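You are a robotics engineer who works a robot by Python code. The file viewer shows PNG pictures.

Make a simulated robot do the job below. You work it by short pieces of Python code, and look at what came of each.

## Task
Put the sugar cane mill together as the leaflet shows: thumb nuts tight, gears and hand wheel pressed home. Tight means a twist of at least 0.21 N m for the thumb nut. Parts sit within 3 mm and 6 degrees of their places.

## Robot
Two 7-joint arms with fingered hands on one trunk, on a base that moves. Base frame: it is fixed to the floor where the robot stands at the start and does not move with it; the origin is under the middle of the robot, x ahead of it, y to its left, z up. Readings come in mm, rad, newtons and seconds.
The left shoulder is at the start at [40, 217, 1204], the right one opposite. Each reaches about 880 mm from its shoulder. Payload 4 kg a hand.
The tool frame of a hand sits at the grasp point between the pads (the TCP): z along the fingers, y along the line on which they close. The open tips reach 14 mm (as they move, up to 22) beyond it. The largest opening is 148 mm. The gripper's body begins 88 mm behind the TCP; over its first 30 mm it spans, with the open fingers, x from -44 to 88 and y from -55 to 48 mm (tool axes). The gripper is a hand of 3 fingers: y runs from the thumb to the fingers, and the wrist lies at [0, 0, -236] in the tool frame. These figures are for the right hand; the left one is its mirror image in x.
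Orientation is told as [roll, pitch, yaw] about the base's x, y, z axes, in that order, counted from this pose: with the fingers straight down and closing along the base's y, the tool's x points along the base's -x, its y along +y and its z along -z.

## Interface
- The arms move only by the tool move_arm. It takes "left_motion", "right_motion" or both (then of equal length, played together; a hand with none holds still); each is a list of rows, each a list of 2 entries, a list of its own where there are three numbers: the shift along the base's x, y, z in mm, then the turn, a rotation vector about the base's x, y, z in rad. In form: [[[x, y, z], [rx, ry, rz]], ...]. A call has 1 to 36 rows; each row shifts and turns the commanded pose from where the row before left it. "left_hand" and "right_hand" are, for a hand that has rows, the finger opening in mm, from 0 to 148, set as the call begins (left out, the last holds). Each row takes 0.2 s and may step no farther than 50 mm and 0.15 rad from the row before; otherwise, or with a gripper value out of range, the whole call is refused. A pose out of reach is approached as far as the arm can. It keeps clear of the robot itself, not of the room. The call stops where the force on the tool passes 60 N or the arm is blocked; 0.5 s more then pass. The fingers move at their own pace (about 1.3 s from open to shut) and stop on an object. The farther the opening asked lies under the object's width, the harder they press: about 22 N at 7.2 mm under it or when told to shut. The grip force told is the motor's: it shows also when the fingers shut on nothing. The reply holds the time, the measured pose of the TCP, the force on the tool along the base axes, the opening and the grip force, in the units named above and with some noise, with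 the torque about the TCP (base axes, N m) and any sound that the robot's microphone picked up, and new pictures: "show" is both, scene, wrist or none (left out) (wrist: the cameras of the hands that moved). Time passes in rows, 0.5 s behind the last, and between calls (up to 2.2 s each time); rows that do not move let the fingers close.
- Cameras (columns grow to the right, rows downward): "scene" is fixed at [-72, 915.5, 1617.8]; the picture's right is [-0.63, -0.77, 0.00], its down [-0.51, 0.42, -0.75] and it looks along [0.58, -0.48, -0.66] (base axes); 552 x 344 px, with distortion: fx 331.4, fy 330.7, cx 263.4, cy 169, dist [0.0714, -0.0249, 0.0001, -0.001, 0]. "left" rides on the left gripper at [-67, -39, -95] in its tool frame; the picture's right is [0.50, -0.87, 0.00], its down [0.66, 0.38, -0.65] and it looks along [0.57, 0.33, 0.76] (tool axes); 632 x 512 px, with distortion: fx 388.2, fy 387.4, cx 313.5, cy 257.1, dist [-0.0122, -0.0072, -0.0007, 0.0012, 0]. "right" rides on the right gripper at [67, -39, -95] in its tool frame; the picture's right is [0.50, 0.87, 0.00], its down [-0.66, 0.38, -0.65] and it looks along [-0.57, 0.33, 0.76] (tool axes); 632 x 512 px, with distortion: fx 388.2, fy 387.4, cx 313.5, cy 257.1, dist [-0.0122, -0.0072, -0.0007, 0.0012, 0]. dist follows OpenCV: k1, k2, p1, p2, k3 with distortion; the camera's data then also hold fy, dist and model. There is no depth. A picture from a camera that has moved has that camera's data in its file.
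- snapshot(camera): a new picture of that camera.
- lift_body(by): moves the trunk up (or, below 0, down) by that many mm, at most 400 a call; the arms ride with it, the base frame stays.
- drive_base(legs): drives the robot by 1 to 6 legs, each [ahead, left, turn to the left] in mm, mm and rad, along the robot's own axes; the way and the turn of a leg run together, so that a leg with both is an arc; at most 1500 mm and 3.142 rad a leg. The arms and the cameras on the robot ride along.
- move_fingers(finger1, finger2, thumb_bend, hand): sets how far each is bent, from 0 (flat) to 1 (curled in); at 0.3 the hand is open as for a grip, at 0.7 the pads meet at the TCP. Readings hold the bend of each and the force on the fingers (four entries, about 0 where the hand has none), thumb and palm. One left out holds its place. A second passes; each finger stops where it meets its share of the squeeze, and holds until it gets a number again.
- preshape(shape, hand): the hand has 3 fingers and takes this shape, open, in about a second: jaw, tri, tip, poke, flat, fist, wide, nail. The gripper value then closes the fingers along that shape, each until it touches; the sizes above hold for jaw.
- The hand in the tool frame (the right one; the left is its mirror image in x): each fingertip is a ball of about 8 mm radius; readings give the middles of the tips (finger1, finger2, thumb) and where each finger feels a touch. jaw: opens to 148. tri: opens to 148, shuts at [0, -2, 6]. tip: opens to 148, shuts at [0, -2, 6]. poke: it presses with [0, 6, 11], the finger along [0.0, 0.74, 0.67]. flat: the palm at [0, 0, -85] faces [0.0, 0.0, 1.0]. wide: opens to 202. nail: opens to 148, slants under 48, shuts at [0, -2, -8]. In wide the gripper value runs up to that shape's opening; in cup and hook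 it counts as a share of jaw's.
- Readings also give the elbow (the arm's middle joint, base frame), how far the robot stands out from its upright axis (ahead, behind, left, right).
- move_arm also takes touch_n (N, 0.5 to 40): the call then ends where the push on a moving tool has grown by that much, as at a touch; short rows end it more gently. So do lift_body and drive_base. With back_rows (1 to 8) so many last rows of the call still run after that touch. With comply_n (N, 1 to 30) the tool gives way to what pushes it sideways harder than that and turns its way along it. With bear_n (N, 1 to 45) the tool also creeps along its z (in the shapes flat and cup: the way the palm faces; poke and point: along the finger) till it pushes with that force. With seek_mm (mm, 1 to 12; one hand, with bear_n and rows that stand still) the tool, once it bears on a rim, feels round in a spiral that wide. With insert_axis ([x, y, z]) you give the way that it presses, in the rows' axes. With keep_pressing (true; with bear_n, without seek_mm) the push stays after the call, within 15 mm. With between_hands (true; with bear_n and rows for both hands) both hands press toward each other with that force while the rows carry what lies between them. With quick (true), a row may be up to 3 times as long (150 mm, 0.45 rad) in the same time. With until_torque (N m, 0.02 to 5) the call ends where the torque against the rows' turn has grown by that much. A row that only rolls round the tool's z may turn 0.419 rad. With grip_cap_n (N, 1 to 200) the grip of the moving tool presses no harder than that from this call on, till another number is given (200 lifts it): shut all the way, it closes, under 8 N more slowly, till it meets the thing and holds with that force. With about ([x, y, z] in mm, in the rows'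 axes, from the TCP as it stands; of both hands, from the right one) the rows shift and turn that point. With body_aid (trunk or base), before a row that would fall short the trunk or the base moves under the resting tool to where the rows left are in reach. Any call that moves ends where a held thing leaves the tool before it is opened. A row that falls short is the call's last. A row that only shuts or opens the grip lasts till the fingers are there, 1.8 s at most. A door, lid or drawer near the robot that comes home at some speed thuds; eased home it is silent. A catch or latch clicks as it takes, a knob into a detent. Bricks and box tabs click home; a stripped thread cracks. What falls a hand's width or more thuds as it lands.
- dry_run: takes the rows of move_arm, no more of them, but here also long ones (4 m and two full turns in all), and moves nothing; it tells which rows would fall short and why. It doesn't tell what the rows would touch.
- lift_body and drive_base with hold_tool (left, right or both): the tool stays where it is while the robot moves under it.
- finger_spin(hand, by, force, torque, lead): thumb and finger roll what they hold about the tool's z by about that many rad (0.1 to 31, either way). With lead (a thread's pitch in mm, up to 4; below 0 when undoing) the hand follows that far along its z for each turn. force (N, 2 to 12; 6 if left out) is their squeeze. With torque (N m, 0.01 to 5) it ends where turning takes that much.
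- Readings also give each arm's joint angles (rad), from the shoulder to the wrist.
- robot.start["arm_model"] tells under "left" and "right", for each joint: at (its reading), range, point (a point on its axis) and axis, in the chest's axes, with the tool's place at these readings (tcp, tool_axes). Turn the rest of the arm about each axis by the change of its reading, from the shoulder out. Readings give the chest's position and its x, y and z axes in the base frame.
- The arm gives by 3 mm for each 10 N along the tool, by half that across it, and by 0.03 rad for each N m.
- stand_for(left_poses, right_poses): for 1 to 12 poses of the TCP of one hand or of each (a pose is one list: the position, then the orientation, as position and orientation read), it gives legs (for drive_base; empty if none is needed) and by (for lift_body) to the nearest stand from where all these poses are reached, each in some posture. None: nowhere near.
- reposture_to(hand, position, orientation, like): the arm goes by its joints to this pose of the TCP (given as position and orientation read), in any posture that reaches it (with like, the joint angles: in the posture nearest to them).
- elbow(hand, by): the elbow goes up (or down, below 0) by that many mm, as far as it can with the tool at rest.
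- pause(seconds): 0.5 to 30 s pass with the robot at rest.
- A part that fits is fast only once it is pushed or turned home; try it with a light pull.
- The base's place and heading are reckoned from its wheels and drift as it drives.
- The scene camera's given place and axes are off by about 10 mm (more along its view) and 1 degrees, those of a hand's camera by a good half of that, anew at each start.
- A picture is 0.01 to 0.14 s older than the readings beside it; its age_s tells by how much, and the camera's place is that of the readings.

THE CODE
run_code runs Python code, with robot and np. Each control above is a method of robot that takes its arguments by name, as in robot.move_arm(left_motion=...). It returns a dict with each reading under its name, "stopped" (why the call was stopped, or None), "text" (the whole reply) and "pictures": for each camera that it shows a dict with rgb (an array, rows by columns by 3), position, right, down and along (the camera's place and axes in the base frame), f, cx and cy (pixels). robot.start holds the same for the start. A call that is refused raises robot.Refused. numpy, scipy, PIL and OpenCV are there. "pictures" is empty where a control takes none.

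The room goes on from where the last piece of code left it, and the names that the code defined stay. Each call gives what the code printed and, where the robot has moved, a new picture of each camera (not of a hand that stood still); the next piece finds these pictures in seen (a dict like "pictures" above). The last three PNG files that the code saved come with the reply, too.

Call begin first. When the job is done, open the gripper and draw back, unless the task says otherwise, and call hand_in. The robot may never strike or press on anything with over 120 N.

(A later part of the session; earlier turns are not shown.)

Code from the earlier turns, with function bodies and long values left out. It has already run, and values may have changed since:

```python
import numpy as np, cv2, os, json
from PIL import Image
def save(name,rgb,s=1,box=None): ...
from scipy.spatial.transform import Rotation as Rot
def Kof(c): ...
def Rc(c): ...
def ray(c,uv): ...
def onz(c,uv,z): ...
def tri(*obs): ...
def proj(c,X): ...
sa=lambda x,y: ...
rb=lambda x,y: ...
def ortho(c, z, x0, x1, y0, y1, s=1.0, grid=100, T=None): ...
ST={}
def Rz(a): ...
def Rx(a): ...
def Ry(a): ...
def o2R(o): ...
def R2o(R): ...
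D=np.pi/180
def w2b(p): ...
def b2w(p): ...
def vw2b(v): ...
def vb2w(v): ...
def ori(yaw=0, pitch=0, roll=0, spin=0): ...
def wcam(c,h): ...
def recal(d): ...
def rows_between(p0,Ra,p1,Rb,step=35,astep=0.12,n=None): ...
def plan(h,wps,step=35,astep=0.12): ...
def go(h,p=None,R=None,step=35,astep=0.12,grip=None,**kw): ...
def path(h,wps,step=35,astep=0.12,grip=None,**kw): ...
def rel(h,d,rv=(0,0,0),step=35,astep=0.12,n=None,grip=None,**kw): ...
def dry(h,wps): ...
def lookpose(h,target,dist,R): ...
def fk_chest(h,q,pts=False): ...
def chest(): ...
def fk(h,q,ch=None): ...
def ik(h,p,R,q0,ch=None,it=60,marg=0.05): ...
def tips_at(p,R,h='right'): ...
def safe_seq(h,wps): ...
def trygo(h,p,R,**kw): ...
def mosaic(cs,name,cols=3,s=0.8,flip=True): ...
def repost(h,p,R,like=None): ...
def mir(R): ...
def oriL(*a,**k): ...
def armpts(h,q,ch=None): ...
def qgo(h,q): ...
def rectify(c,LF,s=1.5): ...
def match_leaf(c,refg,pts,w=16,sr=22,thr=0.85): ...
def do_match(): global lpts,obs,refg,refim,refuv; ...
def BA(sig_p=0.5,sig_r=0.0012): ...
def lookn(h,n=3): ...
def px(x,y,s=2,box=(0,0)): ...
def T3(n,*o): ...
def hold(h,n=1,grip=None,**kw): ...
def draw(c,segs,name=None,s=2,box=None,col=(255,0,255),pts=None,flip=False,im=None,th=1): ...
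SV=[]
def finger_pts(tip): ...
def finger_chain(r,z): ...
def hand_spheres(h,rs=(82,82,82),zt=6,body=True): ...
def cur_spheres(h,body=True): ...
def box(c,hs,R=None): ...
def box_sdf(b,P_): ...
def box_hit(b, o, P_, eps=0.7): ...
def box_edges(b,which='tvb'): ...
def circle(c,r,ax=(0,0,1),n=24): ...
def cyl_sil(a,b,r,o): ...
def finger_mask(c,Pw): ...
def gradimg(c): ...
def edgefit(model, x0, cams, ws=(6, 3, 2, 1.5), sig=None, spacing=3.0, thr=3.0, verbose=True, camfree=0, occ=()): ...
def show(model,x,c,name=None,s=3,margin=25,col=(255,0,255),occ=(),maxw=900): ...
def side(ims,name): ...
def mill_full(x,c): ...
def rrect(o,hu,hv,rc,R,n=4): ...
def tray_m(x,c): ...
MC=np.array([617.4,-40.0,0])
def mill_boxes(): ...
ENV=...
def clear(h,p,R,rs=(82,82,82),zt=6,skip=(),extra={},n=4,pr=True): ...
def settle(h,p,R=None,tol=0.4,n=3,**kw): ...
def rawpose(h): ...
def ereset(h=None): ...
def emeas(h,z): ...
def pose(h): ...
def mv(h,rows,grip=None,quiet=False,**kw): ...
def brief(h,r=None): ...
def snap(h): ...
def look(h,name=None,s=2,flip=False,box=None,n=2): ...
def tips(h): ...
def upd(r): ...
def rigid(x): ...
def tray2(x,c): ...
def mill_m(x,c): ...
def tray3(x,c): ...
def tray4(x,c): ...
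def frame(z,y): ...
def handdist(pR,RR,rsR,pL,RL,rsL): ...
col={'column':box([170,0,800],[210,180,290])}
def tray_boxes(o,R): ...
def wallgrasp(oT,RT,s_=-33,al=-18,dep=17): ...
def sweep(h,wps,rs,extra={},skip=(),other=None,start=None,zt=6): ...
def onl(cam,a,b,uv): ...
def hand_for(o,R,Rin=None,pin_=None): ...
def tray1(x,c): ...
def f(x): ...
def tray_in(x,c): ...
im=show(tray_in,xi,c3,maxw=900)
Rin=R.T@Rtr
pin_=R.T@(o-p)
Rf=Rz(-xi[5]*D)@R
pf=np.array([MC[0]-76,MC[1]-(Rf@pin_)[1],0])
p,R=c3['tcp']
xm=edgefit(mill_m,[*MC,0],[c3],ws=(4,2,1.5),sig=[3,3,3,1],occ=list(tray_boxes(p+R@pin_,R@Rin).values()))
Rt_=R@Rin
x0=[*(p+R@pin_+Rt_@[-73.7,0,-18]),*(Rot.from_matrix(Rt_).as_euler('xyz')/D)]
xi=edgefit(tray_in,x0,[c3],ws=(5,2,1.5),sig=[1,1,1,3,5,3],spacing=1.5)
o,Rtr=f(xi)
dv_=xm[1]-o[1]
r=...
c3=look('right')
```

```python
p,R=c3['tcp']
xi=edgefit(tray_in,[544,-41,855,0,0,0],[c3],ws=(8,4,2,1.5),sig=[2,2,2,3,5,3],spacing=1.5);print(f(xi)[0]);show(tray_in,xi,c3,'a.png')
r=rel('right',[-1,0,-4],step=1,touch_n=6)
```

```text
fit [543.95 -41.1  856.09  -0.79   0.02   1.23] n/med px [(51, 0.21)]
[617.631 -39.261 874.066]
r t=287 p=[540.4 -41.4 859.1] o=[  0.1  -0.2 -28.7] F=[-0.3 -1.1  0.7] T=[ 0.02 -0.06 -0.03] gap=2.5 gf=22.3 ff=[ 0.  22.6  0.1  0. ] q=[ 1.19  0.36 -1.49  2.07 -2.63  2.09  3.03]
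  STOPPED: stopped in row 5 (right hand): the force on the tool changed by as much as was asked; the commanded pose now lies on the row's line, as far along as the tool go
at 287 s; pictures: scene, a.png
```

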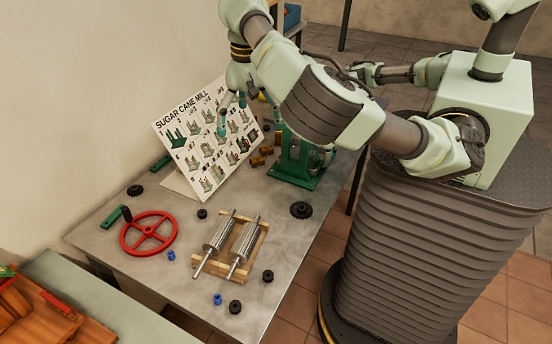

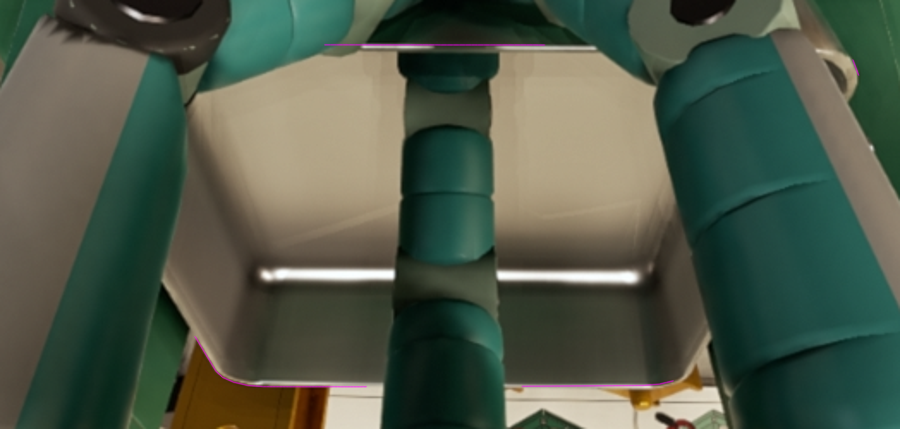

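```python
hold('right',2,36);tips('right')
rel('right',[0,0,60],step=10)
path('right',[([545,-40,1090],ori(10,0,0,-30)),([560,-45,1120],ori(5,22,0,-30))],grip=148)
c3=look('right')
xm=edgefit(mill_m,[*MC,0],[c3],ws=(4,2,1.5),sig=[3,3,3,1])
xt=edgefit(tray1,[*MC[:2],870,0,0,0],[c3],ws=(5,3,1.5),sig=[20,20,10,3,3,10],occ=list(mill_boxes().values()))
save('a.png',c3['rgb'],3,(150,80,480,380))
```

```text
r t=288 p=[540.4 -41.6 859.5] o=[  0.1  -0.1 -28.6] F=[0.2 0.2 0.1] T=[-0.01  0.03  0.01] gap=36.7 gf=0.0 ff=[0.  0.  0.1 0. ] q=[ 1.19  0.36 -1.49  2.07 -2.63  2.09  3.02]
  tips r [26.6 25.5 26.7] z [6.2 6.6 6.2] bend [0.6, 0.61, 0.6] {}
r t=290 p=[540.8 -41.7 919.2] o=[  0.1  -0.1 -28.6] F=[-0.4 -0.1  0.2] T=[0.   0.   0.01] gap=36.4 gf=0.1 ff=[0.  0.  0.  0.1] q=[ 1.3   0.36 -1.42  2.12 -2.53  2.18  3.02]
r t=292 p=[ 560.   -45.2 1119.7] o=[-11.3  19.  -27. ] F=[ 0.2 -0.4  0.1] T=[ 0.02 -0.01  0.  ] gap=146.9 gf=0.1 ff=[0.1 0.  0.  0. ] q=[ 1.72  0.29 -1.33  1.62 -2.    2.49  2.52]
fit [617.47 -40.03  -0.34   0.07] n/med px [(440, 0.26)]
fit [616.44 -39.9  875.19  -0.06   2.19   1.47] n/med px [(116, 0.23)]
at 292 s; pictures: scene, right, a.png
```

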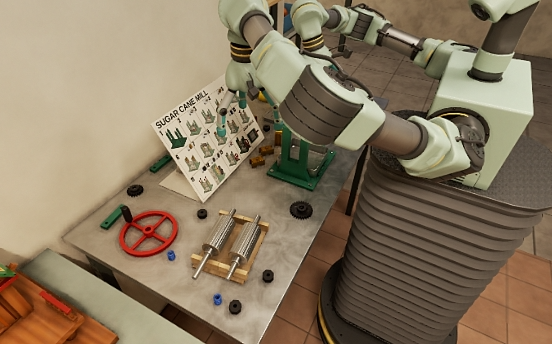

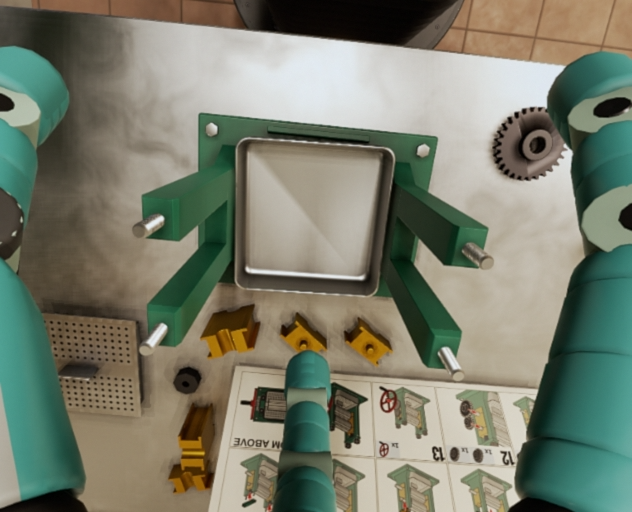

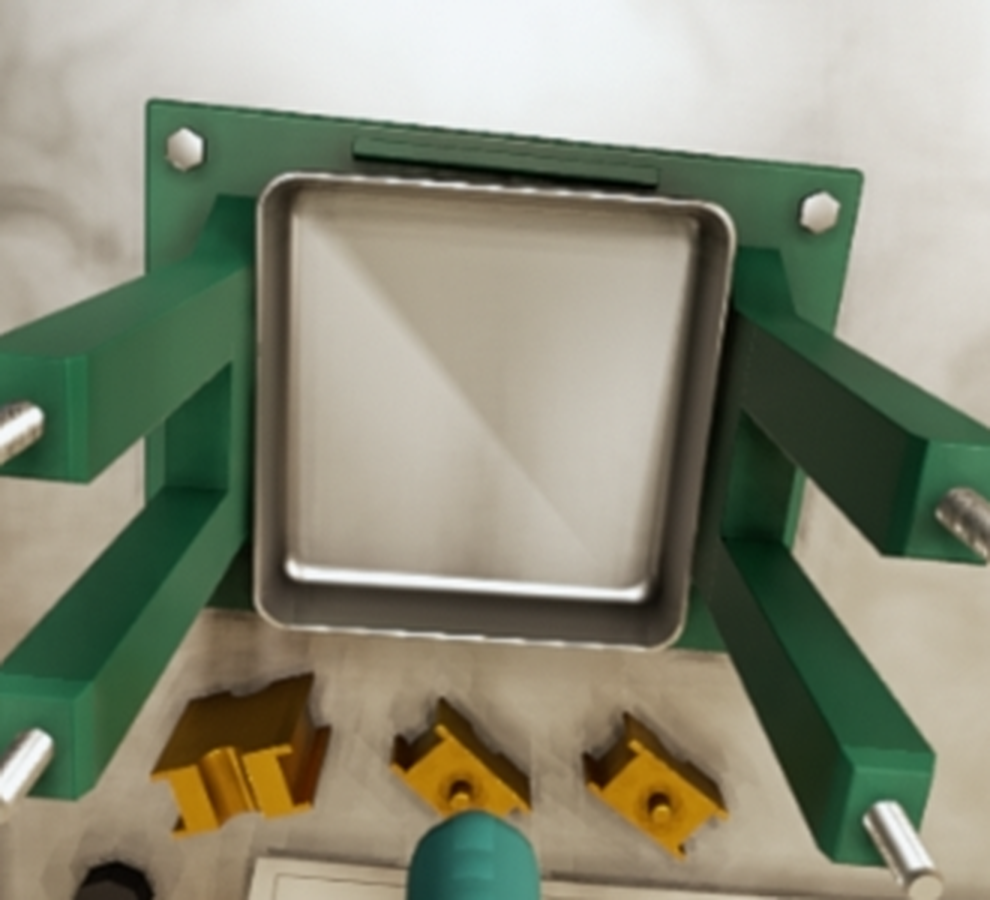

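```python
Rv=ori(80,-15,0,-30);pv=lookpose('right',[545,-110,845],230,Rv);print(pv)
wps=[([540,-300,1120],Rv),(pv,Rv)]
sweep('right',wps,(82,)*3,col);t=safe_seq('right',wps);print(t)
if t.startswith('every'):
    path('right',wps);c4=look('right')
    xt=edgefit(tray1,xt,[c3,c4],ws=(5,3,1.5),sig=[20,20,10,3,3,10],occ=list(mill_boxes().values()),camfree=0.4)
    save('a.png',c4['rgb'][::-1,::-1],2)
```

```text
[ 529.242 -199.217  902.573]
[(46.6, 'stud-1-1', 'f2', 0.48), (18.9, 'post-1-1', 'f2', 0.83)]
every row is in reach
r t=298 p=[ 528.2 -198.5  902.9] o=[  7.7 -13.1  49. ] F=[-0.3  0.5 -0.3] T=[-0.01  0.04  0.01] gap=146.9 gf=0.1 ff=[0.  0.1 0.  0. ] q=[ 1.22  1.03 -1.41  2.34 -2.24  1.58  1.52]
fit [616.44 -40.   874.3    0.64   1.29   1.56] n/med px [(116, 0.28), (54, 0.16)]
cam shifts [[0.0, -0.0, -0.0], [-2.1, 0.0, 0.0]]
at 298 s; pictures: scene, right, a.png
```

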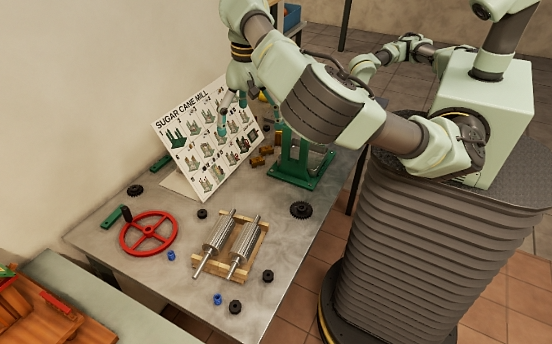

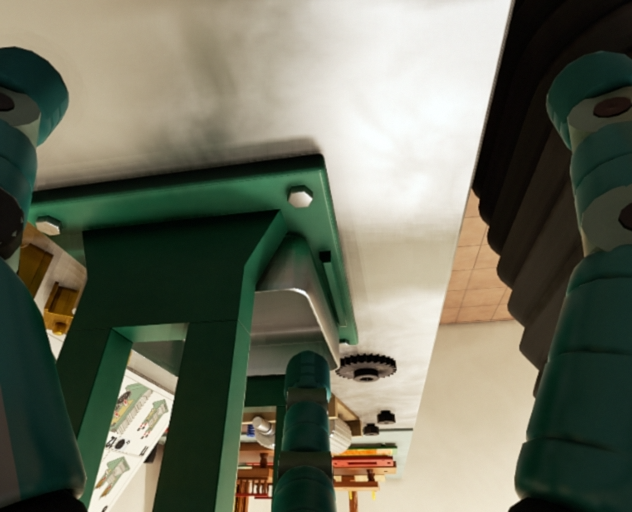

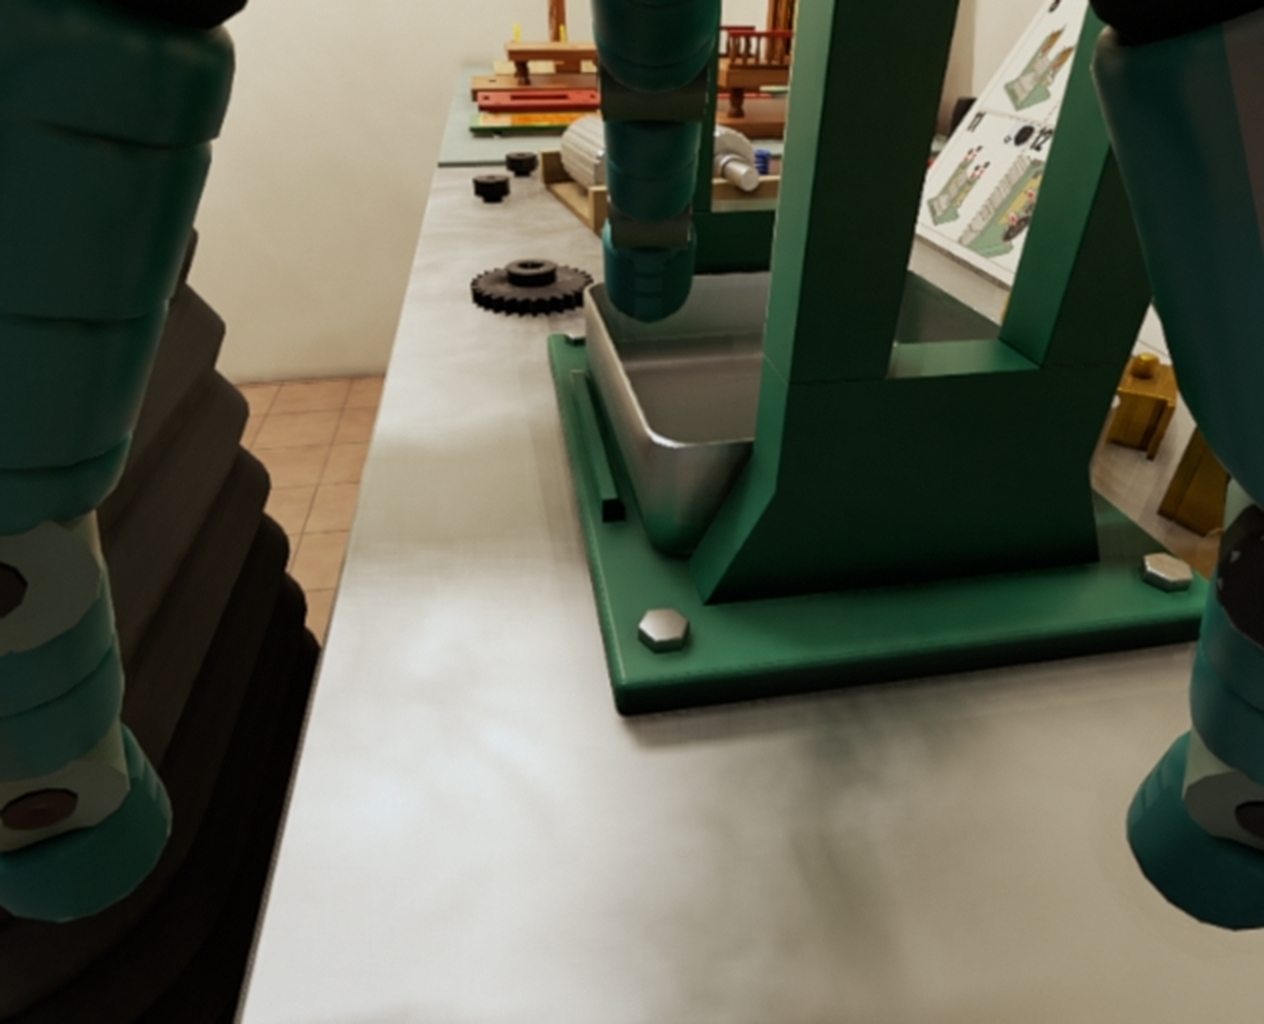

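```python
im=c4['rgb'][::-1,::-1].astype(float);im=(255*(im/255)**0.6).astype(np.uint8)
a=np.array(Image.fromarray(im).crop((250,120,400,310)).resize((750,950),Image.BICUBIC))
path('right',[([500,-260,960],None),([600,-330,1000],ori(20,0,0,-30))],quiet=True)
Rv=ori(0,-15,0,-30);pv=lookpose('right',[800,-300,835],235,Rv);print(pv)
sweep('right',[(pv,Rv)],(82,)*3,{'str':box([830,-296,841],[68,66,21])})
trygo('right',pv,Rv);c5=look('right')
side([a,np.array(Image.fromarray(c5['rgb'][::-1,::-1]).crop((130,100,520,400)).resize((975,750),Image.BICUBIC))],'a.png')
```

```text
[ 705.266 -299.974  895.382]
[(40.3, 'str', 'f2', 1.0)]
r t=302 p=[ 705.4 -300.   894.9] o=[  7.8 -12.9 -30.8] F=[-0.   0.4 -0.7] T=[ 0.01 -0.03  0.  ] gap=146.9 gf=0.0 ff=[0.1 0.  0.1 0. ] q=[ 1.16  0.91 -1.25  1.81 -2.54  1.73  2.42]
at 302 s; pictures: scene, right, a.png
```

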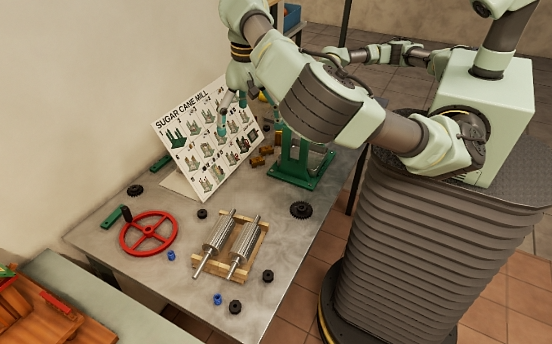

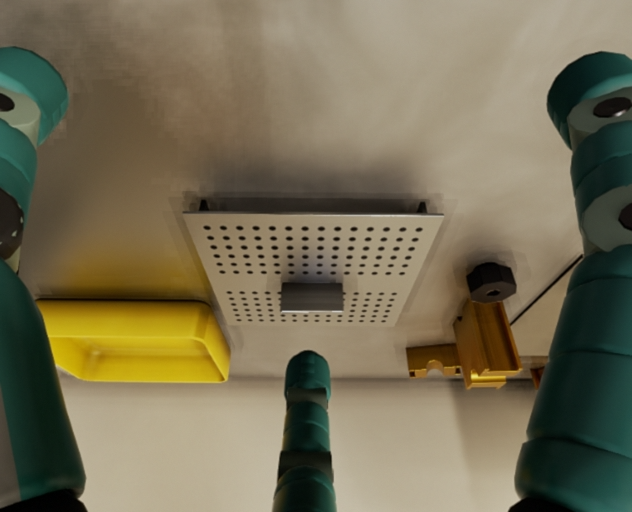

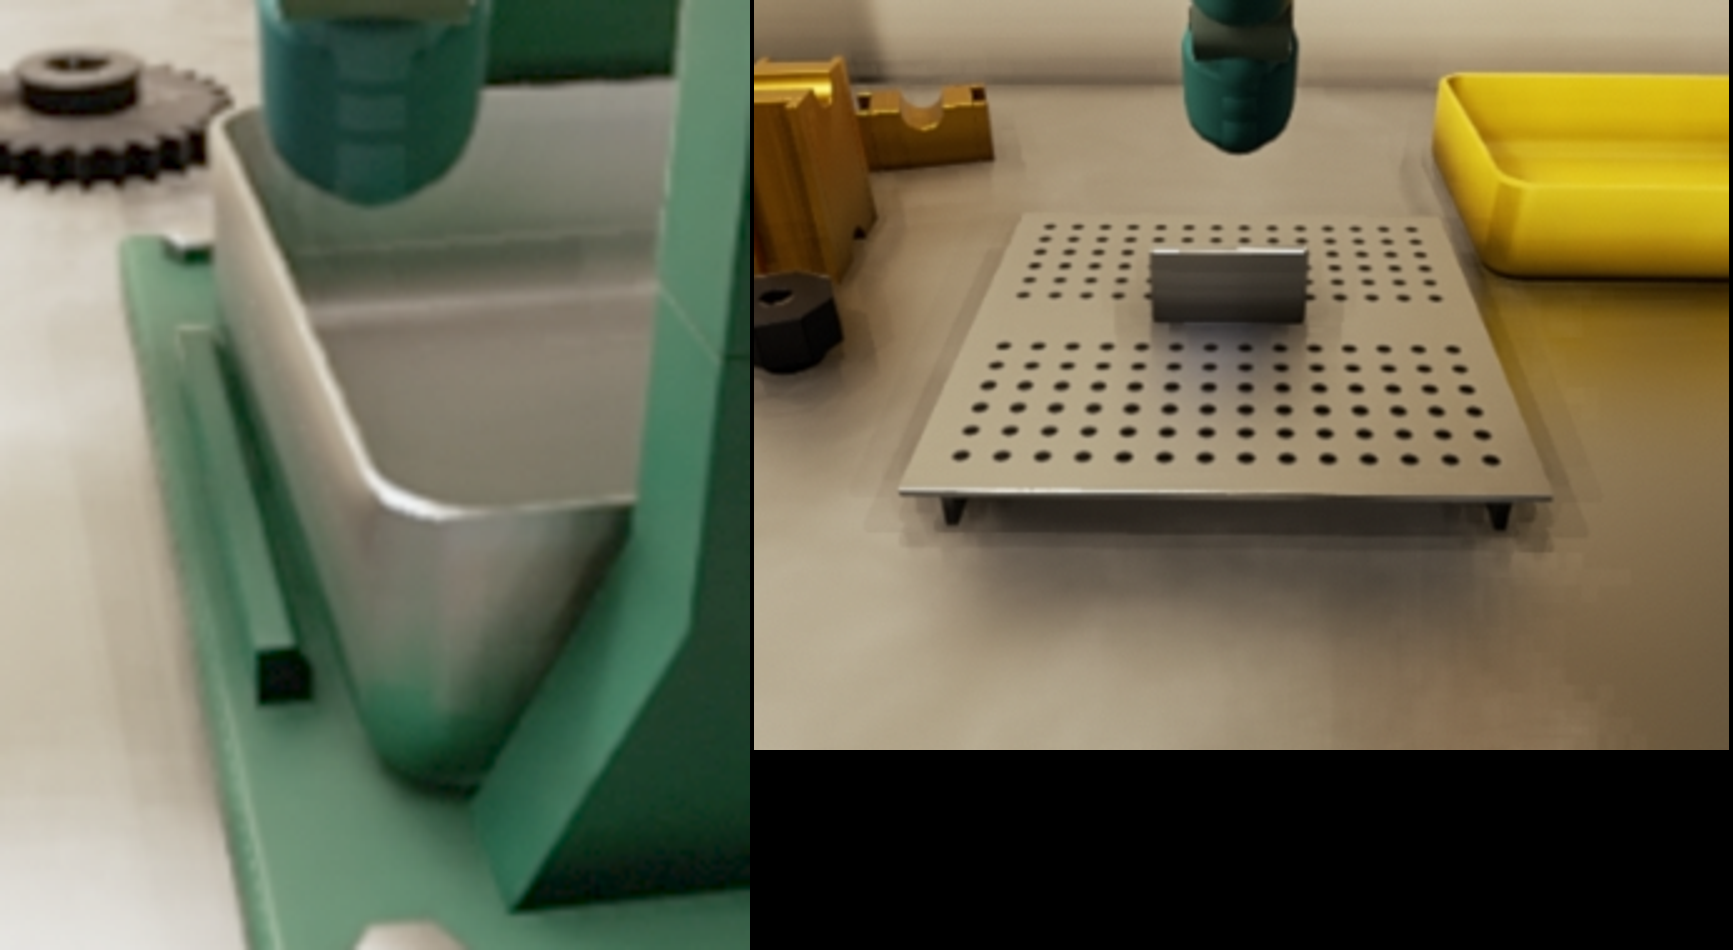

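```python
Rv=ori(0,0,0,-30)
path('right',[([640,-300,1100],Rv),([580,-40,1100],Rv)],grip=0,quiet=True)
zs=[]
for u in(575,660):
    go('right',[u,-38,900],Rv,quiet=True);go('right',[u,-38,858],Rv,quiet=True,touch_n=4)
    r=rel('right',[0,0,-16],step=1,touch_n=3);hold('right',2,quiet=True);c=look('right');zs.append(pose('right')[0][2]);tips('right')
    rel('right',[0,0,40],quiet=True)
print(zs)
```

```text
r t=311 p=[578.3 -37.8 881.7] o=[  1.3  -1.5 -29.8] F=[-0.9  0.4  0.4] T=[ 0.01  0.02 -0.02] gap=0.0 gf=21.8 ff=[0.1 0.  0.  0. ] q=[ 1.2   0.35 -1.41  1.98 -2.66  2.14  2.91]
  STOPPED: stopped in row 2 (right hand): the arm was blocked (forearm on something outside); the commanded pose is now the measured one
   ['the right forearm leant on something, up to 68 N', 'hardest press of base, trunk or arm so far: 67 N', 'stops so far: 1']
r t=315 p=[579.7 -37.5 870.4] o=[  1.7  -1.8 -29.9] F=[-1.   0.3  0.7] T=[-0.01 -0.01  0.  ] gap=0.0 gf=21.9 ff=[0. 0. 0. 0.] q=[ 1.18  0.35 -1.41  1.96 -2.68  2.12  2.91]
   ['the right forearm leant on something, up to 31 N', 'hardest press of base, trunk or arm so far: 67 N', 'stops so far: 1']
  tips r [6.1 5.7 5.7] z [6.1 5.4 5.5] bend [0.71, 0.71, 0.7] {}
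r t=320 p=[656.8 -37.6 861.8] o=[  0.2  -0.1 -30.2] F=[-3.  -0.6  0.7] T=[ 0.01 -0.09  0.01] gap=0.0 gf=22.1 ff=[0.1 2.8 0.  0. ] q=[ 1.22  0.29 -1.39  1.61 -2.59  2.02  2.7 ]
  STOPPED: stopped in row 2 (right hand): the force on the tool changed by as much as was asked; the commanded pose now lies on the row's line, as far along as the tool go
   ['the right forearm leant on something, up to 23 N', 'hardest press of base, trunk or arm so far: 67 N', 'stops so far: 1']
r t=322 p=[656.8 -37.6 862. ] o=[  0.2  -0.1 -30.2] F=[-3.8  0.2  1. ] T=[ 0.02 -0.08  0.06] gap=0.0 gf=21.9 ff=[0.  3.5 0.  0.1] q=[ 1.22  0.29 -1.39  1.62 -2.59  2.02  2.7 ]
  STOPPED: stopped in row 6 (right hand): the force on the tool changed by as much as was asked; the commanded pose now lies on the row's line, as far along as the tool go
   ['the right forearm leant on something, up to 26 N', 'hardest press of base, trunk or arm so far: 67 N', 'stops so far: 1']
  tips r [6.1 5.7 5.7] z [6.1 5.4 5.5] bend [0.71, 0.71, 0.7] {}
[np.float64(870.5913687853376), np.float64(862.6959884105079)]
at 324 s; hardest press of base, trunk or arm so far: 67 N; pictures: scene, right
```

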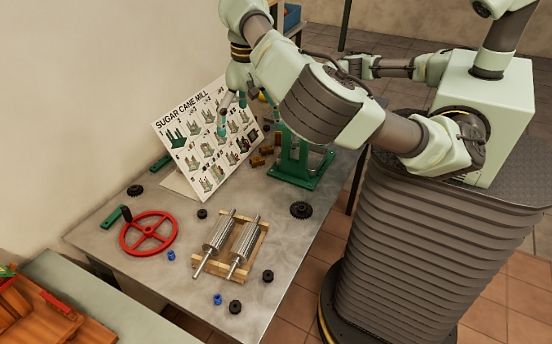

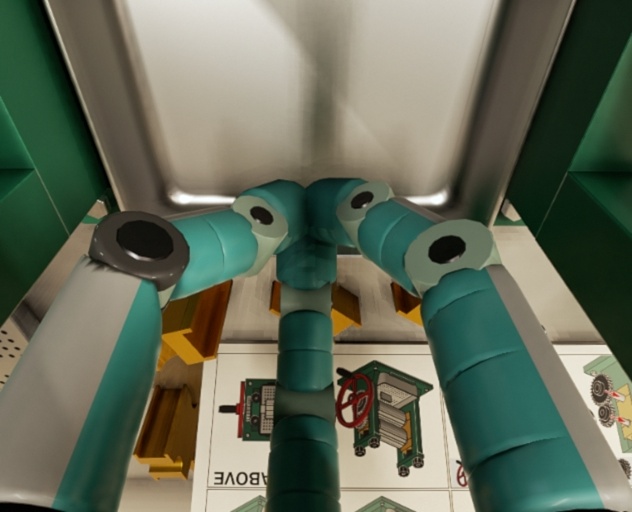

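```python
print(ST['right_elbow'],b2w(ST['right_elbow']),chest()[0])
go('right',[620,-38,1100],Rv)
def armchain(h,q,ch=None):
    c,C=ch or chest();p,R,Pj,Aj=fk_chest(h,q,True);return np.array([C@x+c for x in list(Pj)+[p]]),(C@Aj.T).T
for q in ([1.2,0.35,-1.41,1.98,-2.66,2.14,2.91],[1.18,0.35,-1.41,1.96,-2.68,2.12,2.91],[1.22,0.29,-1.39,1.61,-2.59,2.02,2.7],[1.19,0.36,-1.49,2.07,-2.63,2.09,3.03]):
    Pj,Aj=armchain('right',q);print(Pj[[1,3,4,5,7]].round().tolist())
    for nm,st in(('F',MC+[-33,-85,1057.5]),('B',MC+[33,-85,1057.5])):
        a,b=Pj[4],Pj[5];t=np.clip((st-a)@(b-a)/((b-a)@(b-a)),0,1);print('  ',nm,round(t,2),np.linalg.norm(a+(b-a)*t-st).round(1),'from wrist',np.linalg.norm(b-st).round(1), 'axis6',Aj[5])
```

```text
[621.4, -65.9, 1115.8] [ 549.4   -297.725 1115.8  ] [ 173.122    0.68  1206.3  ]
r t=326 p=[ 620.1  -38.4 1100.2] o=[ -0.2   0.1 -30.3] F=[ 0.4 -0.5 -0.2] T=[ 0.01 -0.    0.  ] gap=0.0 gf=21.9 ff=[0.  0.  0.1 0. ] q=[ 1.67  0.3  -1.27  1.74 -2.32  2.39  2.67]
   ['hardest press of base, trunk or arm so far: 67 N', 'stops so far: 1']
[[208.0, -218.0, 1207.0], [538.0, -318.0, 1083.0], [567.0, -228.0, 1088.0], [567.0, -42.0, 1118.0], [575.0, -40.0, 883.0]]
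   F 0.51 50.1 from wrist 104.5 axis6 [-0.617  0.592 -0.519]
   B 0.51 95.9 from wrist 132.7 axis6 [-0.617  0.592 -0.519]
[[208.0, -218.0, 1207.0], [535.0, -318.0, 1076.0], [566.0, -229.0, 1080.0], [570.0, -42.0, 1109.0], [581.0, -40.0, 874.0]]
   F 0.53 41.9 from wrist 98.7 axis6 [-0.605  0.602 -0.521]
   B 0.53 90.8 from wrist 126.4 axis6 [-0.605  0.602 -0.521]
[[208.0, -218.0, 1207.0], [546.0, -296.0, 1088.0], [599.0, -219.0, 1086.0], [655.0, -40.0, 1102.0], [659.0, -38.0, 867.0]]
   F 0.44 55.5 from wrist 119.6 axis6 [-0.478  0.72  -0.503]
   B 0.54 42.9 from wrist 96.4 axis6 [-0.478  0.72  -0.503]
[[208.0, -218.0, 1207.0], [535.0, -321.0, 1078.0], [554.0, -229.0, 1078.0], [536.0, -42.0, 1101.0], [538.0, -43.0, 865.0]]
   F 0.52 51.6 from wrist 105.0 axis6 [-0.705  0.498 -0.506]
   B 0.48 110.4 from wrist 147.5 axis6 [-0.705  0.498 -0.506]
at 326 s; hardest press of base, trunk or arm so far: 67 N; pictures: scene, right
```

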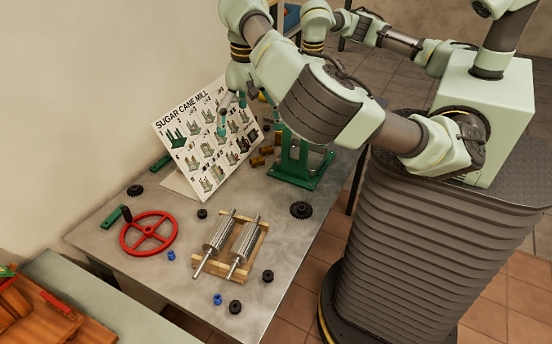

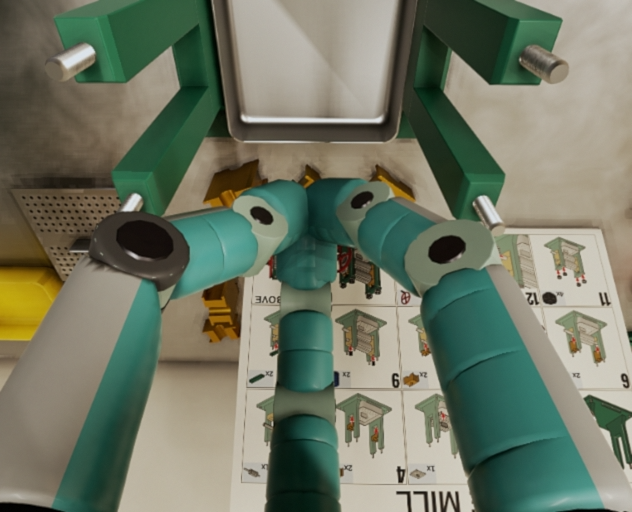

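```python
def arm_spheres(h,q,ch=None):
    Pj,Aj=armchain(h,q,ch);out=[]
    for t in np.linspace(.3,1,8): out.append([*(Pj[1]+(Pj[3]-Pj[1])*t),62])
    out.append([*Pj[3],75]);out.append([*Pj[4],62])
    for t in np.linspace(0,1,12): out.append([*(Pj[4]+(Pj[5]-Pj[4])*t),51])
    out.append([*Pj[5],62])
    return np.array(out)
ENV['column']=box([170,0,700],[208,180,370])
def armclear(h,q,extra={},ch=None):
    S_=arm_spheres(h,q,ch);best=(1e9,)
    for k,b in {**ENV,**extra}.items():
        if k=='column': continue
        d=box_sdf(b,S_[:,:3])-S_[:,3];best=min(best,(round(float(d.min()),1),k,int(d.argmin())))
    return best
def sweep(h,wps,rs=None,extra={},skip=(),other=False,zt=6,pr=True,q0=None,start=None,ch=None,held=None):
    p,R=start or pose(h);res=[];q=np.array(ST[h+'_joint angles'] if q0 is None else q0)
    S_=cur_spheres(h) if rs is None else hand_spheres(h,rs,zt)
    if held is not None: S_=np.vstack([S_,np.c_[held,np.full(len(held),6)]])
    boxes={k:b for k,b in {**ENV,**extra}.items() if not any(k.startswith(s) for s in skip)}
    if other:
        o_='left' if h=='right' else 'right';b=cur_spheres(o_);po,Ro=pose(o_);B_=np.vstack([np.c_[b[:,:3]@Ro.T+po,b[:,3]],arm_spheres(o_,ST[o_+'_joint angles'])])
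    for w in wps:
        p1=p if w[0] is None else np.array(w[0],float);R1=R if w[1] is None else w[1];rv=Rot.from_matrix(R1@R.T).as_rotvec()
        n=max(2,int(np.linalg.norm(p1-p)/10),int(np.linalg.norm(rv)/0.08));best=(1e9,);ab=(1e9,);hd=1e9
        for j,t in enumerate(np.linspace(0,1,n+1)):
            pp=p+(p1-p)*t;RR=Rot.from_rotvec(rv*t).as_matrix()@R;Pw=S_[:,:3]@RR.T+pp
            for k,b in boxes.items():
                d=box_sdf(b,Pw)-S_[:,3];i=d.argmin();best=min(best,(round(float(d[i]),1),k,['f1','f2','th','palm','cam','wrist','held'][int(S_[i,4])],round(float(t),2)))
            if j%2==0 or j==n:
                q,e1,e2=ik(h,pp,RR,q,ch,it=12,marg=0.0);ab=min(ab,armclear(h,q,extra,ch))
                if other:
                    A_=np.vstack([np.c_[Pw,S_[:,3]],arm_spheres(h,q,ch)]);hd=min(hd,float((np.linalg.norm(A_[:,None,:3]-B_[None,:,:3],axis=2)-A_[:,3:4]-B_[:,3][None]).min().round(1)))
        res.append((best,ab,hd));p,R=p1,R1
        if pr: print('  hand',best,'arm',ab,('other %.0f'%hd) if other else '','ikerr %.0f'%e1 if e1>2 or e2>.02 else '')
    sweep.q=q
    return min(r[0][0] for r in res),min(r[1][0] for r in res),min(r[2] for r in res)
class Abort(Exception): pass
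_mv0=mv
def mv(h,rows,grip=None,quiet=False,**kw):
    r=_mv0(h,rows,grip,quiet,**kw)
    if 'leant' in r['text'] or 'was blocked' in r['text'] or 'out of reach' in r['text']:
        if quiet: brief(h,r)
        raise Abort('contact or out of reach')
    return r
def sgo(h,wps,rs=None,extra={},skip=(),minh=3,mina=12,held=None,zt=6,step=35,astep=0.12,grip=None,quiet=False,**kw):
    # checked move, segment by segment
    a,b,c_=sweep(h,wps,rs,extra,skip,True,zt,pr=False,held=held);t=safe_seq(h,wps)
    if a<minh or b<mina or c_<10 or not t.startswith('every'):
        sweep(h,wps,rs,extra,skip,True,zt,held=held);print(t);raise Abort('path not clear')
    if b>60: return path(h,wps,step,astep,grip,quiet=quiet,**kw)
    for i,w in enumerate(wps):
        p,R=pose(h);p1=p if w[0] is None else np.array(w[0],float);R1=R if w[1] is None else w[1];rv=Rot.from_matrix(R1@R.T).as_rotvec()
        n=int(np.linalg.norm(p1-p)/90)+1
        for k in range(1,n+1):
            wk=(p+(p1-p)*k/n,Rot.from_rotvec(rv*k/n).as_matrix()@R)
            b=sweep(h,[wk],rs,extra,skip,False,zt,pr=False)[1]
            if b<mina: brief(h);raise Abort('arm clearance %s'%b)
            r=go(h,*wk,step,astep,grip,quiet=True,**kw);grip=None
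            if r['stopped']: return r
    if not quiet: brief(h,r);print('  arm clear',armclear(h,ST[h+'_joint angles'],extra))
    return r
def brief(h,r=None):
    p,R=pose(h)
    print('%s t=%.0f p=%s o=%s F=%s T=%s gap=%.1f gf=%.1f ff=%s q=%s'%(h[0],ST['t'],p.round(1),(R2o(R)/D).round(1),vb2w(ST[h+'_force']).round(1),vb2w(ST[h+'_torque']).round(2),ST[h+'_finger_gap'],ST[h+'_grip_force'],np.array(ST[h+'_finger forces'])[[0,1,4,5]],np.round(ST[h+'_joint angles'],2)))
    if r is not None:
        if r.get('stopped'): print('  STOPPED:',r['stopped'][:110])
        ex=[l for l in r['text'].split('\n') if not any(l.startswith(k) for k in('t:','left_','right_','trunk travel','robot x','stands out','chest ','stopped in','hardest press','stops so far')) and 'joints allow' not in l]
        if ex: print('  ',ex)
def lift(by,**kw):
    r=upd(robot.lift_body(by=float(by),**kw));ereset();print('chest',chest()[0].round(),ST['trunk travel left (down, up)'],r['stopped']);return r
def elbow(h,by):
    r=upd(robot.elbow(hand=h,by=float(by)));brief(h,r);print('  elbow',b2w(ST[h+'_elbow']).round())
def str_m(x,c):
    o,R=rigid(x);b=box(o+R@[0,0,-1],[x[6],x[7],1],R);t=box(o+R@[0,0,x[8]/2],[x[9],20,x[8]/2],R)
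    return box_edges(b,'t')+box_edges(t,'tv'),[t]
xs=edgefit(str_m,[829.5,-296,842,0,0,0,67.5,66,21,2],SV+[c5],ws=(4,2,1.5),sig=[9,9,9,.01,.01,5,3,3,3,1],camfree=0.5)
side([show(str_m,xs,c5,maxw=700),show(str_m,xs,SV[0],maxw=600)],'a.png')
```

```text
fit [ 830.32 -296.36  841.49   -0.      0.      0.05   68.76   66.69   20.99    1.76] n/med px [(146, 0.14), (75, 0.09), (150, 0.22), (141, 0.21)]
cam shifts [[-0.1, 0.1, 1.8], [0.0, -0.4, -0.0], [0.6, -0.0, 0.1], [1.7, 1.3, -0.1]]
at 326 s; hardest press of base, trunk or arm so far: 67 N; pictures: a.png
```

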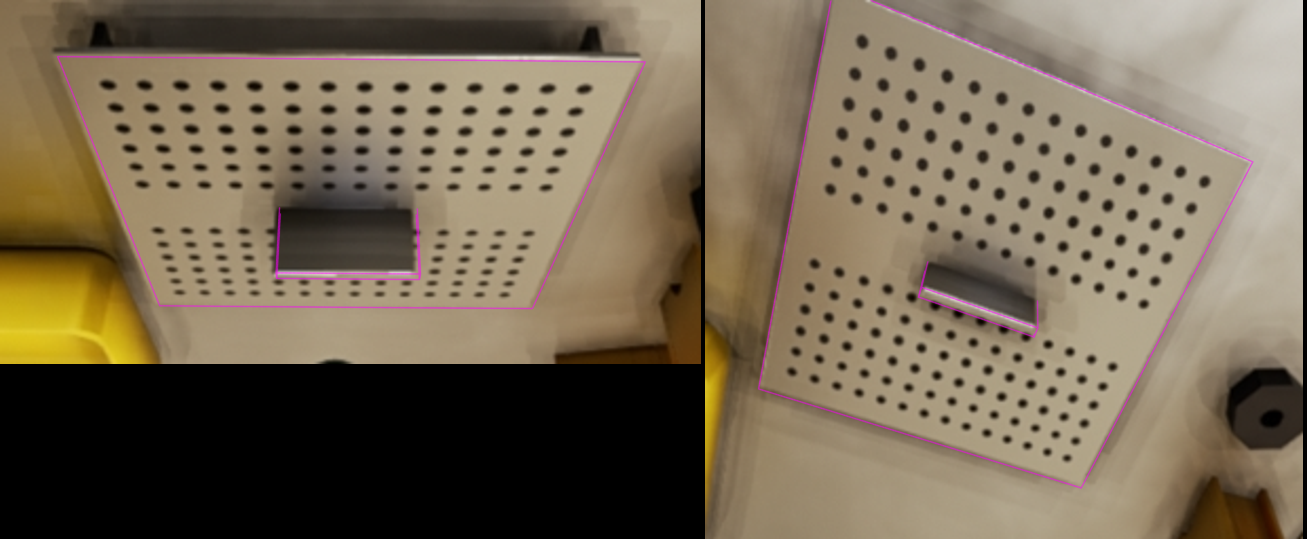

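```python
sgo('right',[([560,-45,1120],ori(5,22,0,-30))],rs=(82,)*3,grip=148)
c3=look('right')
def mill_fix(c,occ=(),ws=(4,2,1.5),verbose=True):
    x=edgefit(mill_m,[*MC,0],[c],ws=ws,sig=[3,3,3,.3],occ=occ,verbose=verbose)
    d=x[:3]-MC;c['p_raw']=c['p_raw']-d;c['tcp']=(c['tcp'][0]-d,c['tcp'][1]);recal(c);return d
mill_fix(c3,list(tray_boxes(MC+[0,0,871],np.eye(3)).values()))
xt=edgefit(tray1,[*MC[:2],872,0,0,0],[c3],ws=(5,3,1.5),sig=[20,20,10,3,3,10],occ=list(mill_boxes().values()))
xt=edgefit(tray1,[*MC[:2],871,0,0,0],[c3],ws=(5,3,1.5),sig=[20,20,.01,.01,.01,10],occ=list(mill_boxes().values()))
save('a.png',ortho(c3,871,520,720,-140,60,4,20))
```

```text
r t=327 p=[ 560.2  -46.  1120.1] o=[-11.6  19.  -26.5] F=[ 0.2 -0.6 -0.2] T=[-0.02 -0.02 -0.04] gap=146.5 gf=0.2 ff=[0.1 0.  0.  0. ] q=[ 1.68  0.28 -1.3   1.63 -2.07  2.55  2.48]
fit [617.83 -39.67   0.14   0.13] n/med px [(425, 0.27)]
fit [617.84 -38.41 875.22  -0.02   2.12  -0.09] n/med px [(116, 0.2)]
fit [618.31 -39.   871.     0.    -0.     0.01] n/med px [(116, 0.22)]
at 327 s; hardest press of base, trunk or arm so far: 67 N; pictures: scene, right, a.png
```

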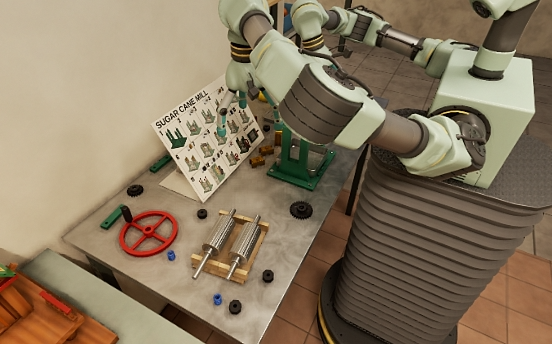

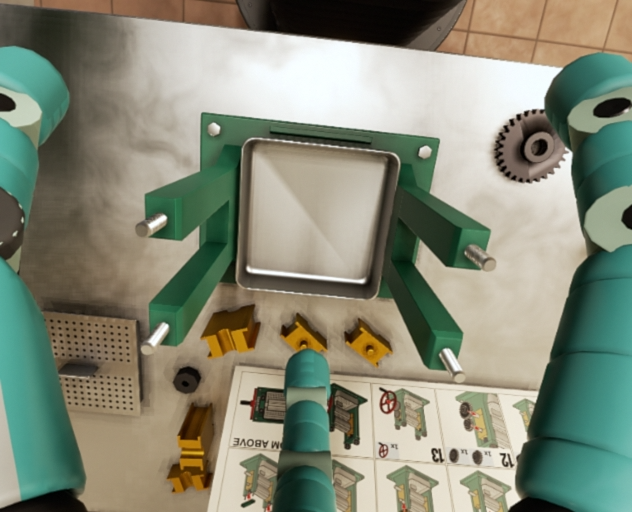

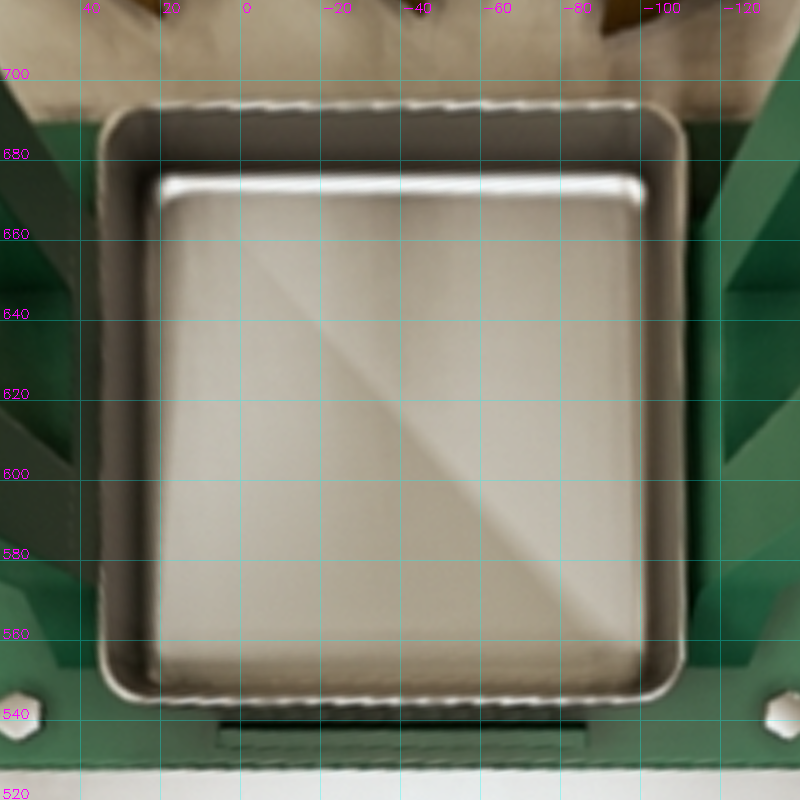

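```python
lift(105)
Rv=ori(0,0,0,-30)
sgo('right',[([609,-40,1130],Rv)],rs=(58,)*3,grip=96)
elbow('right',80)
sweep('right',[([609,-40,855],Rv)],(56,)*3,other=True);print(sweep.q);print(safe_seq('right',[([609,-40,855],Rv)]))
```

```text
chest [ 175.    1. 1313.] [-483.0, 23.0] None
r t=331 p=[ 608.7  -40.5 1130.8] o=[  0.3  -0.1 -30.2] F=[ 0.5 -0.2 -0.4] T=[-0.01 -0.02 -0.01] gap=88.9 gf=0.1 ff=[0.1 0.  0.  0. ] q=[ 1.5   0.32 -1.29  1.87 -2.42  2.32  2.78]
r t=332 p=[ 608.7  -40.5 1130.8] o=[  0.3  -0.1 -30.2] F=[ 0.6 -0.2 -1.2] T=[ 0.01 -0.04 -0.01] gap=95.4 gf=0.0 ff=[0. 0. 0. 0.] q=[ 1.74  0.35 -1.61  1.87 -2.01  1.86  3.01]
  elbow [ 554. -316. 1370.]
  hand (8.7, 'post-1-1', 'th', 0.41) arm (-1.3, 'stud-1-1', 17) other 224 
[ 1.14   0.301 -1.682  1.62  -2.492  1.633  2.986]
every row is in reach
at 332 s; hardest press of base, trunk or arm so far: 67 N; pictures: scene, right, left
```

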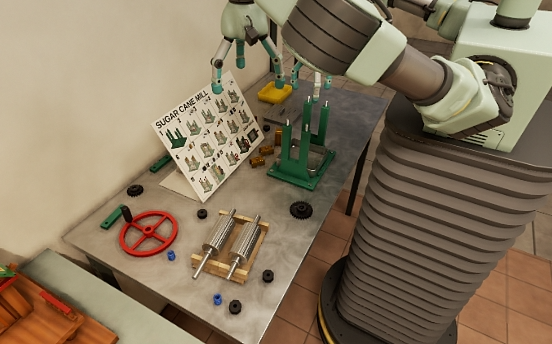

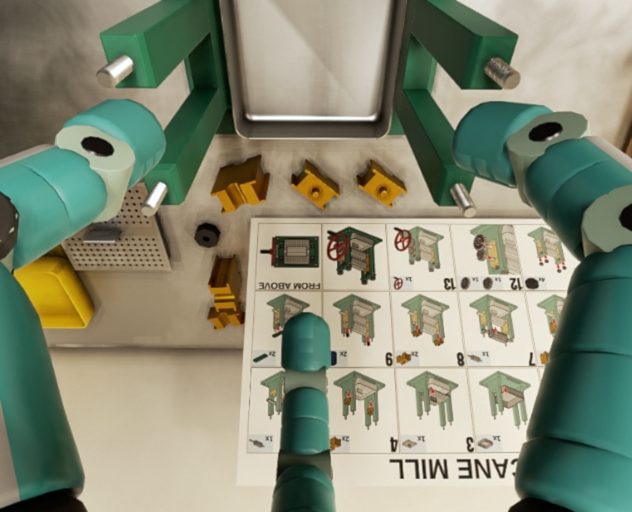

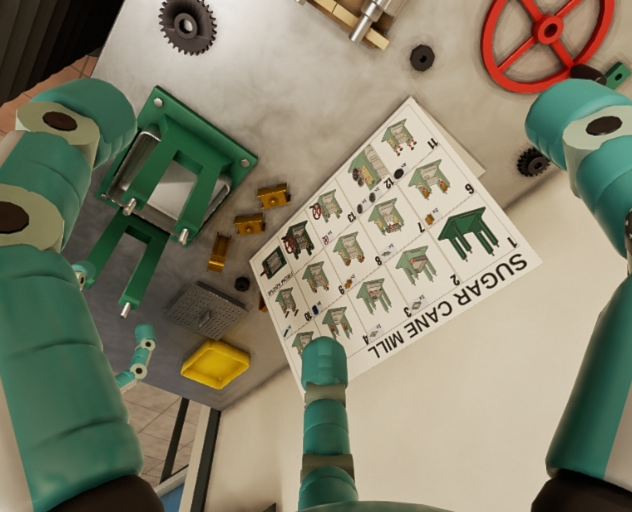

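```python
Rv=ori(150)
sgo('right',[([627.4,-40,1130],ori(60)),([627.4,-40,1130],Rv)],rs=(58,)*3)
elbow('right',100)
sweep('right',[([627.4,-40,855],Rv)],(56,)*3,other=True);print(sweep.q);print(safe_seq('right',[([627.4,-40,855],Rv)]))
```

```text
r t=338 p=[ 626.6  -39.6 1129.3] o=[  0.2   0.  149.9] F=[-1.3 -0.1  0.2] T=[ 0.    0.01 -0.01] gap=95.4 gf=0.1 ff=[0. 0. 0. 0.] q=[ 1.91  0.31 -1.85  1.79 -1.77  1.6  -0.12]
r t=340 p=[ 626.6  -39.6 1129.3] o=[  0.2   0.  149.9] F=[ 0.6 -0.2  0.5] T=[0. 0. 0.] gap=95.4 gf=0.1 ff=[0.  0.1 0.1 0. ] q=[ 2.24  0.12 -2.34  1.79 -1.19  1.06 -0.17]
  elbow [ 506. -241. 1524.]
  hand (8.8, 'post11', 'th', 0.41) arm (27.4, 'stud11', 22) other 217 
[ 1.654 -0.036 -2.566  1.537 -1.543  0.679  0.191]
every row is in reach
at 340 s; hardest press of base, trunk or arm so far: 67 N; pictures: scene, right
```

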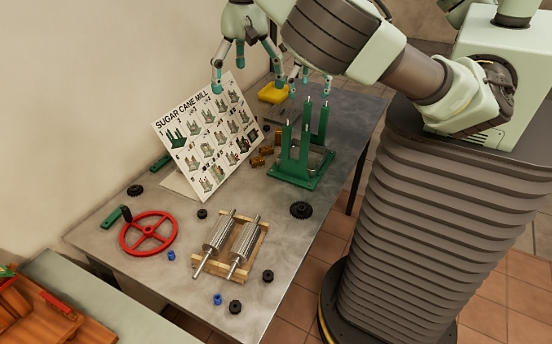

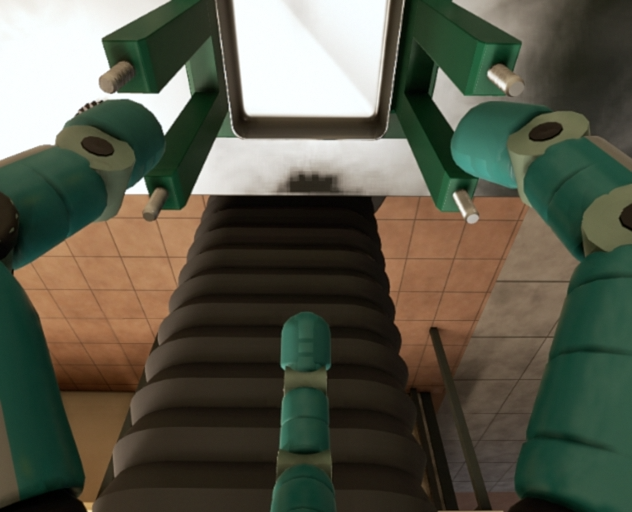

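```python
c=look('right');TRAYB=list(tray_boxes(MC+[0,0,871],np.eye(3)).values())
d=mill_fix(c,TRAYB);print(d)
sgo('right',[([627.4,-40,880],Rv)],rs=(56,)*3,step=20,touch_n=8)
c=look('right');d=mill_fix(c,TRAYB);print(d,c['tcp'][0])
```

```text
fit [616.06 -40.15   1.32   0.11] n/med px [(347, 0.3)]
[-1.343 -0.147  1.319]
r t=351 p=[627.2 -40.5 880.6] o=[ -0.1  -0.2 150.2] F=[ 0.2  0.7 -0.3] T=[-0.03  0.02  0.  ] gap=95.4 gf=0.2 ff=[0.  0.1 0.1 0.1] q=[ 1.58  0.15 -2.26  1.63 -1.88  1.02  0.15]
  arm clear (39.9, 'stud1-1', 22)
fit [617.4 -40.    0.    0. ] n/med px []
[0. 0. 0.] [627.389 -40.788 880.793]
at 351 s; hardest press of base, trunk or arm so far: 67 N; pictures: scene, right
```

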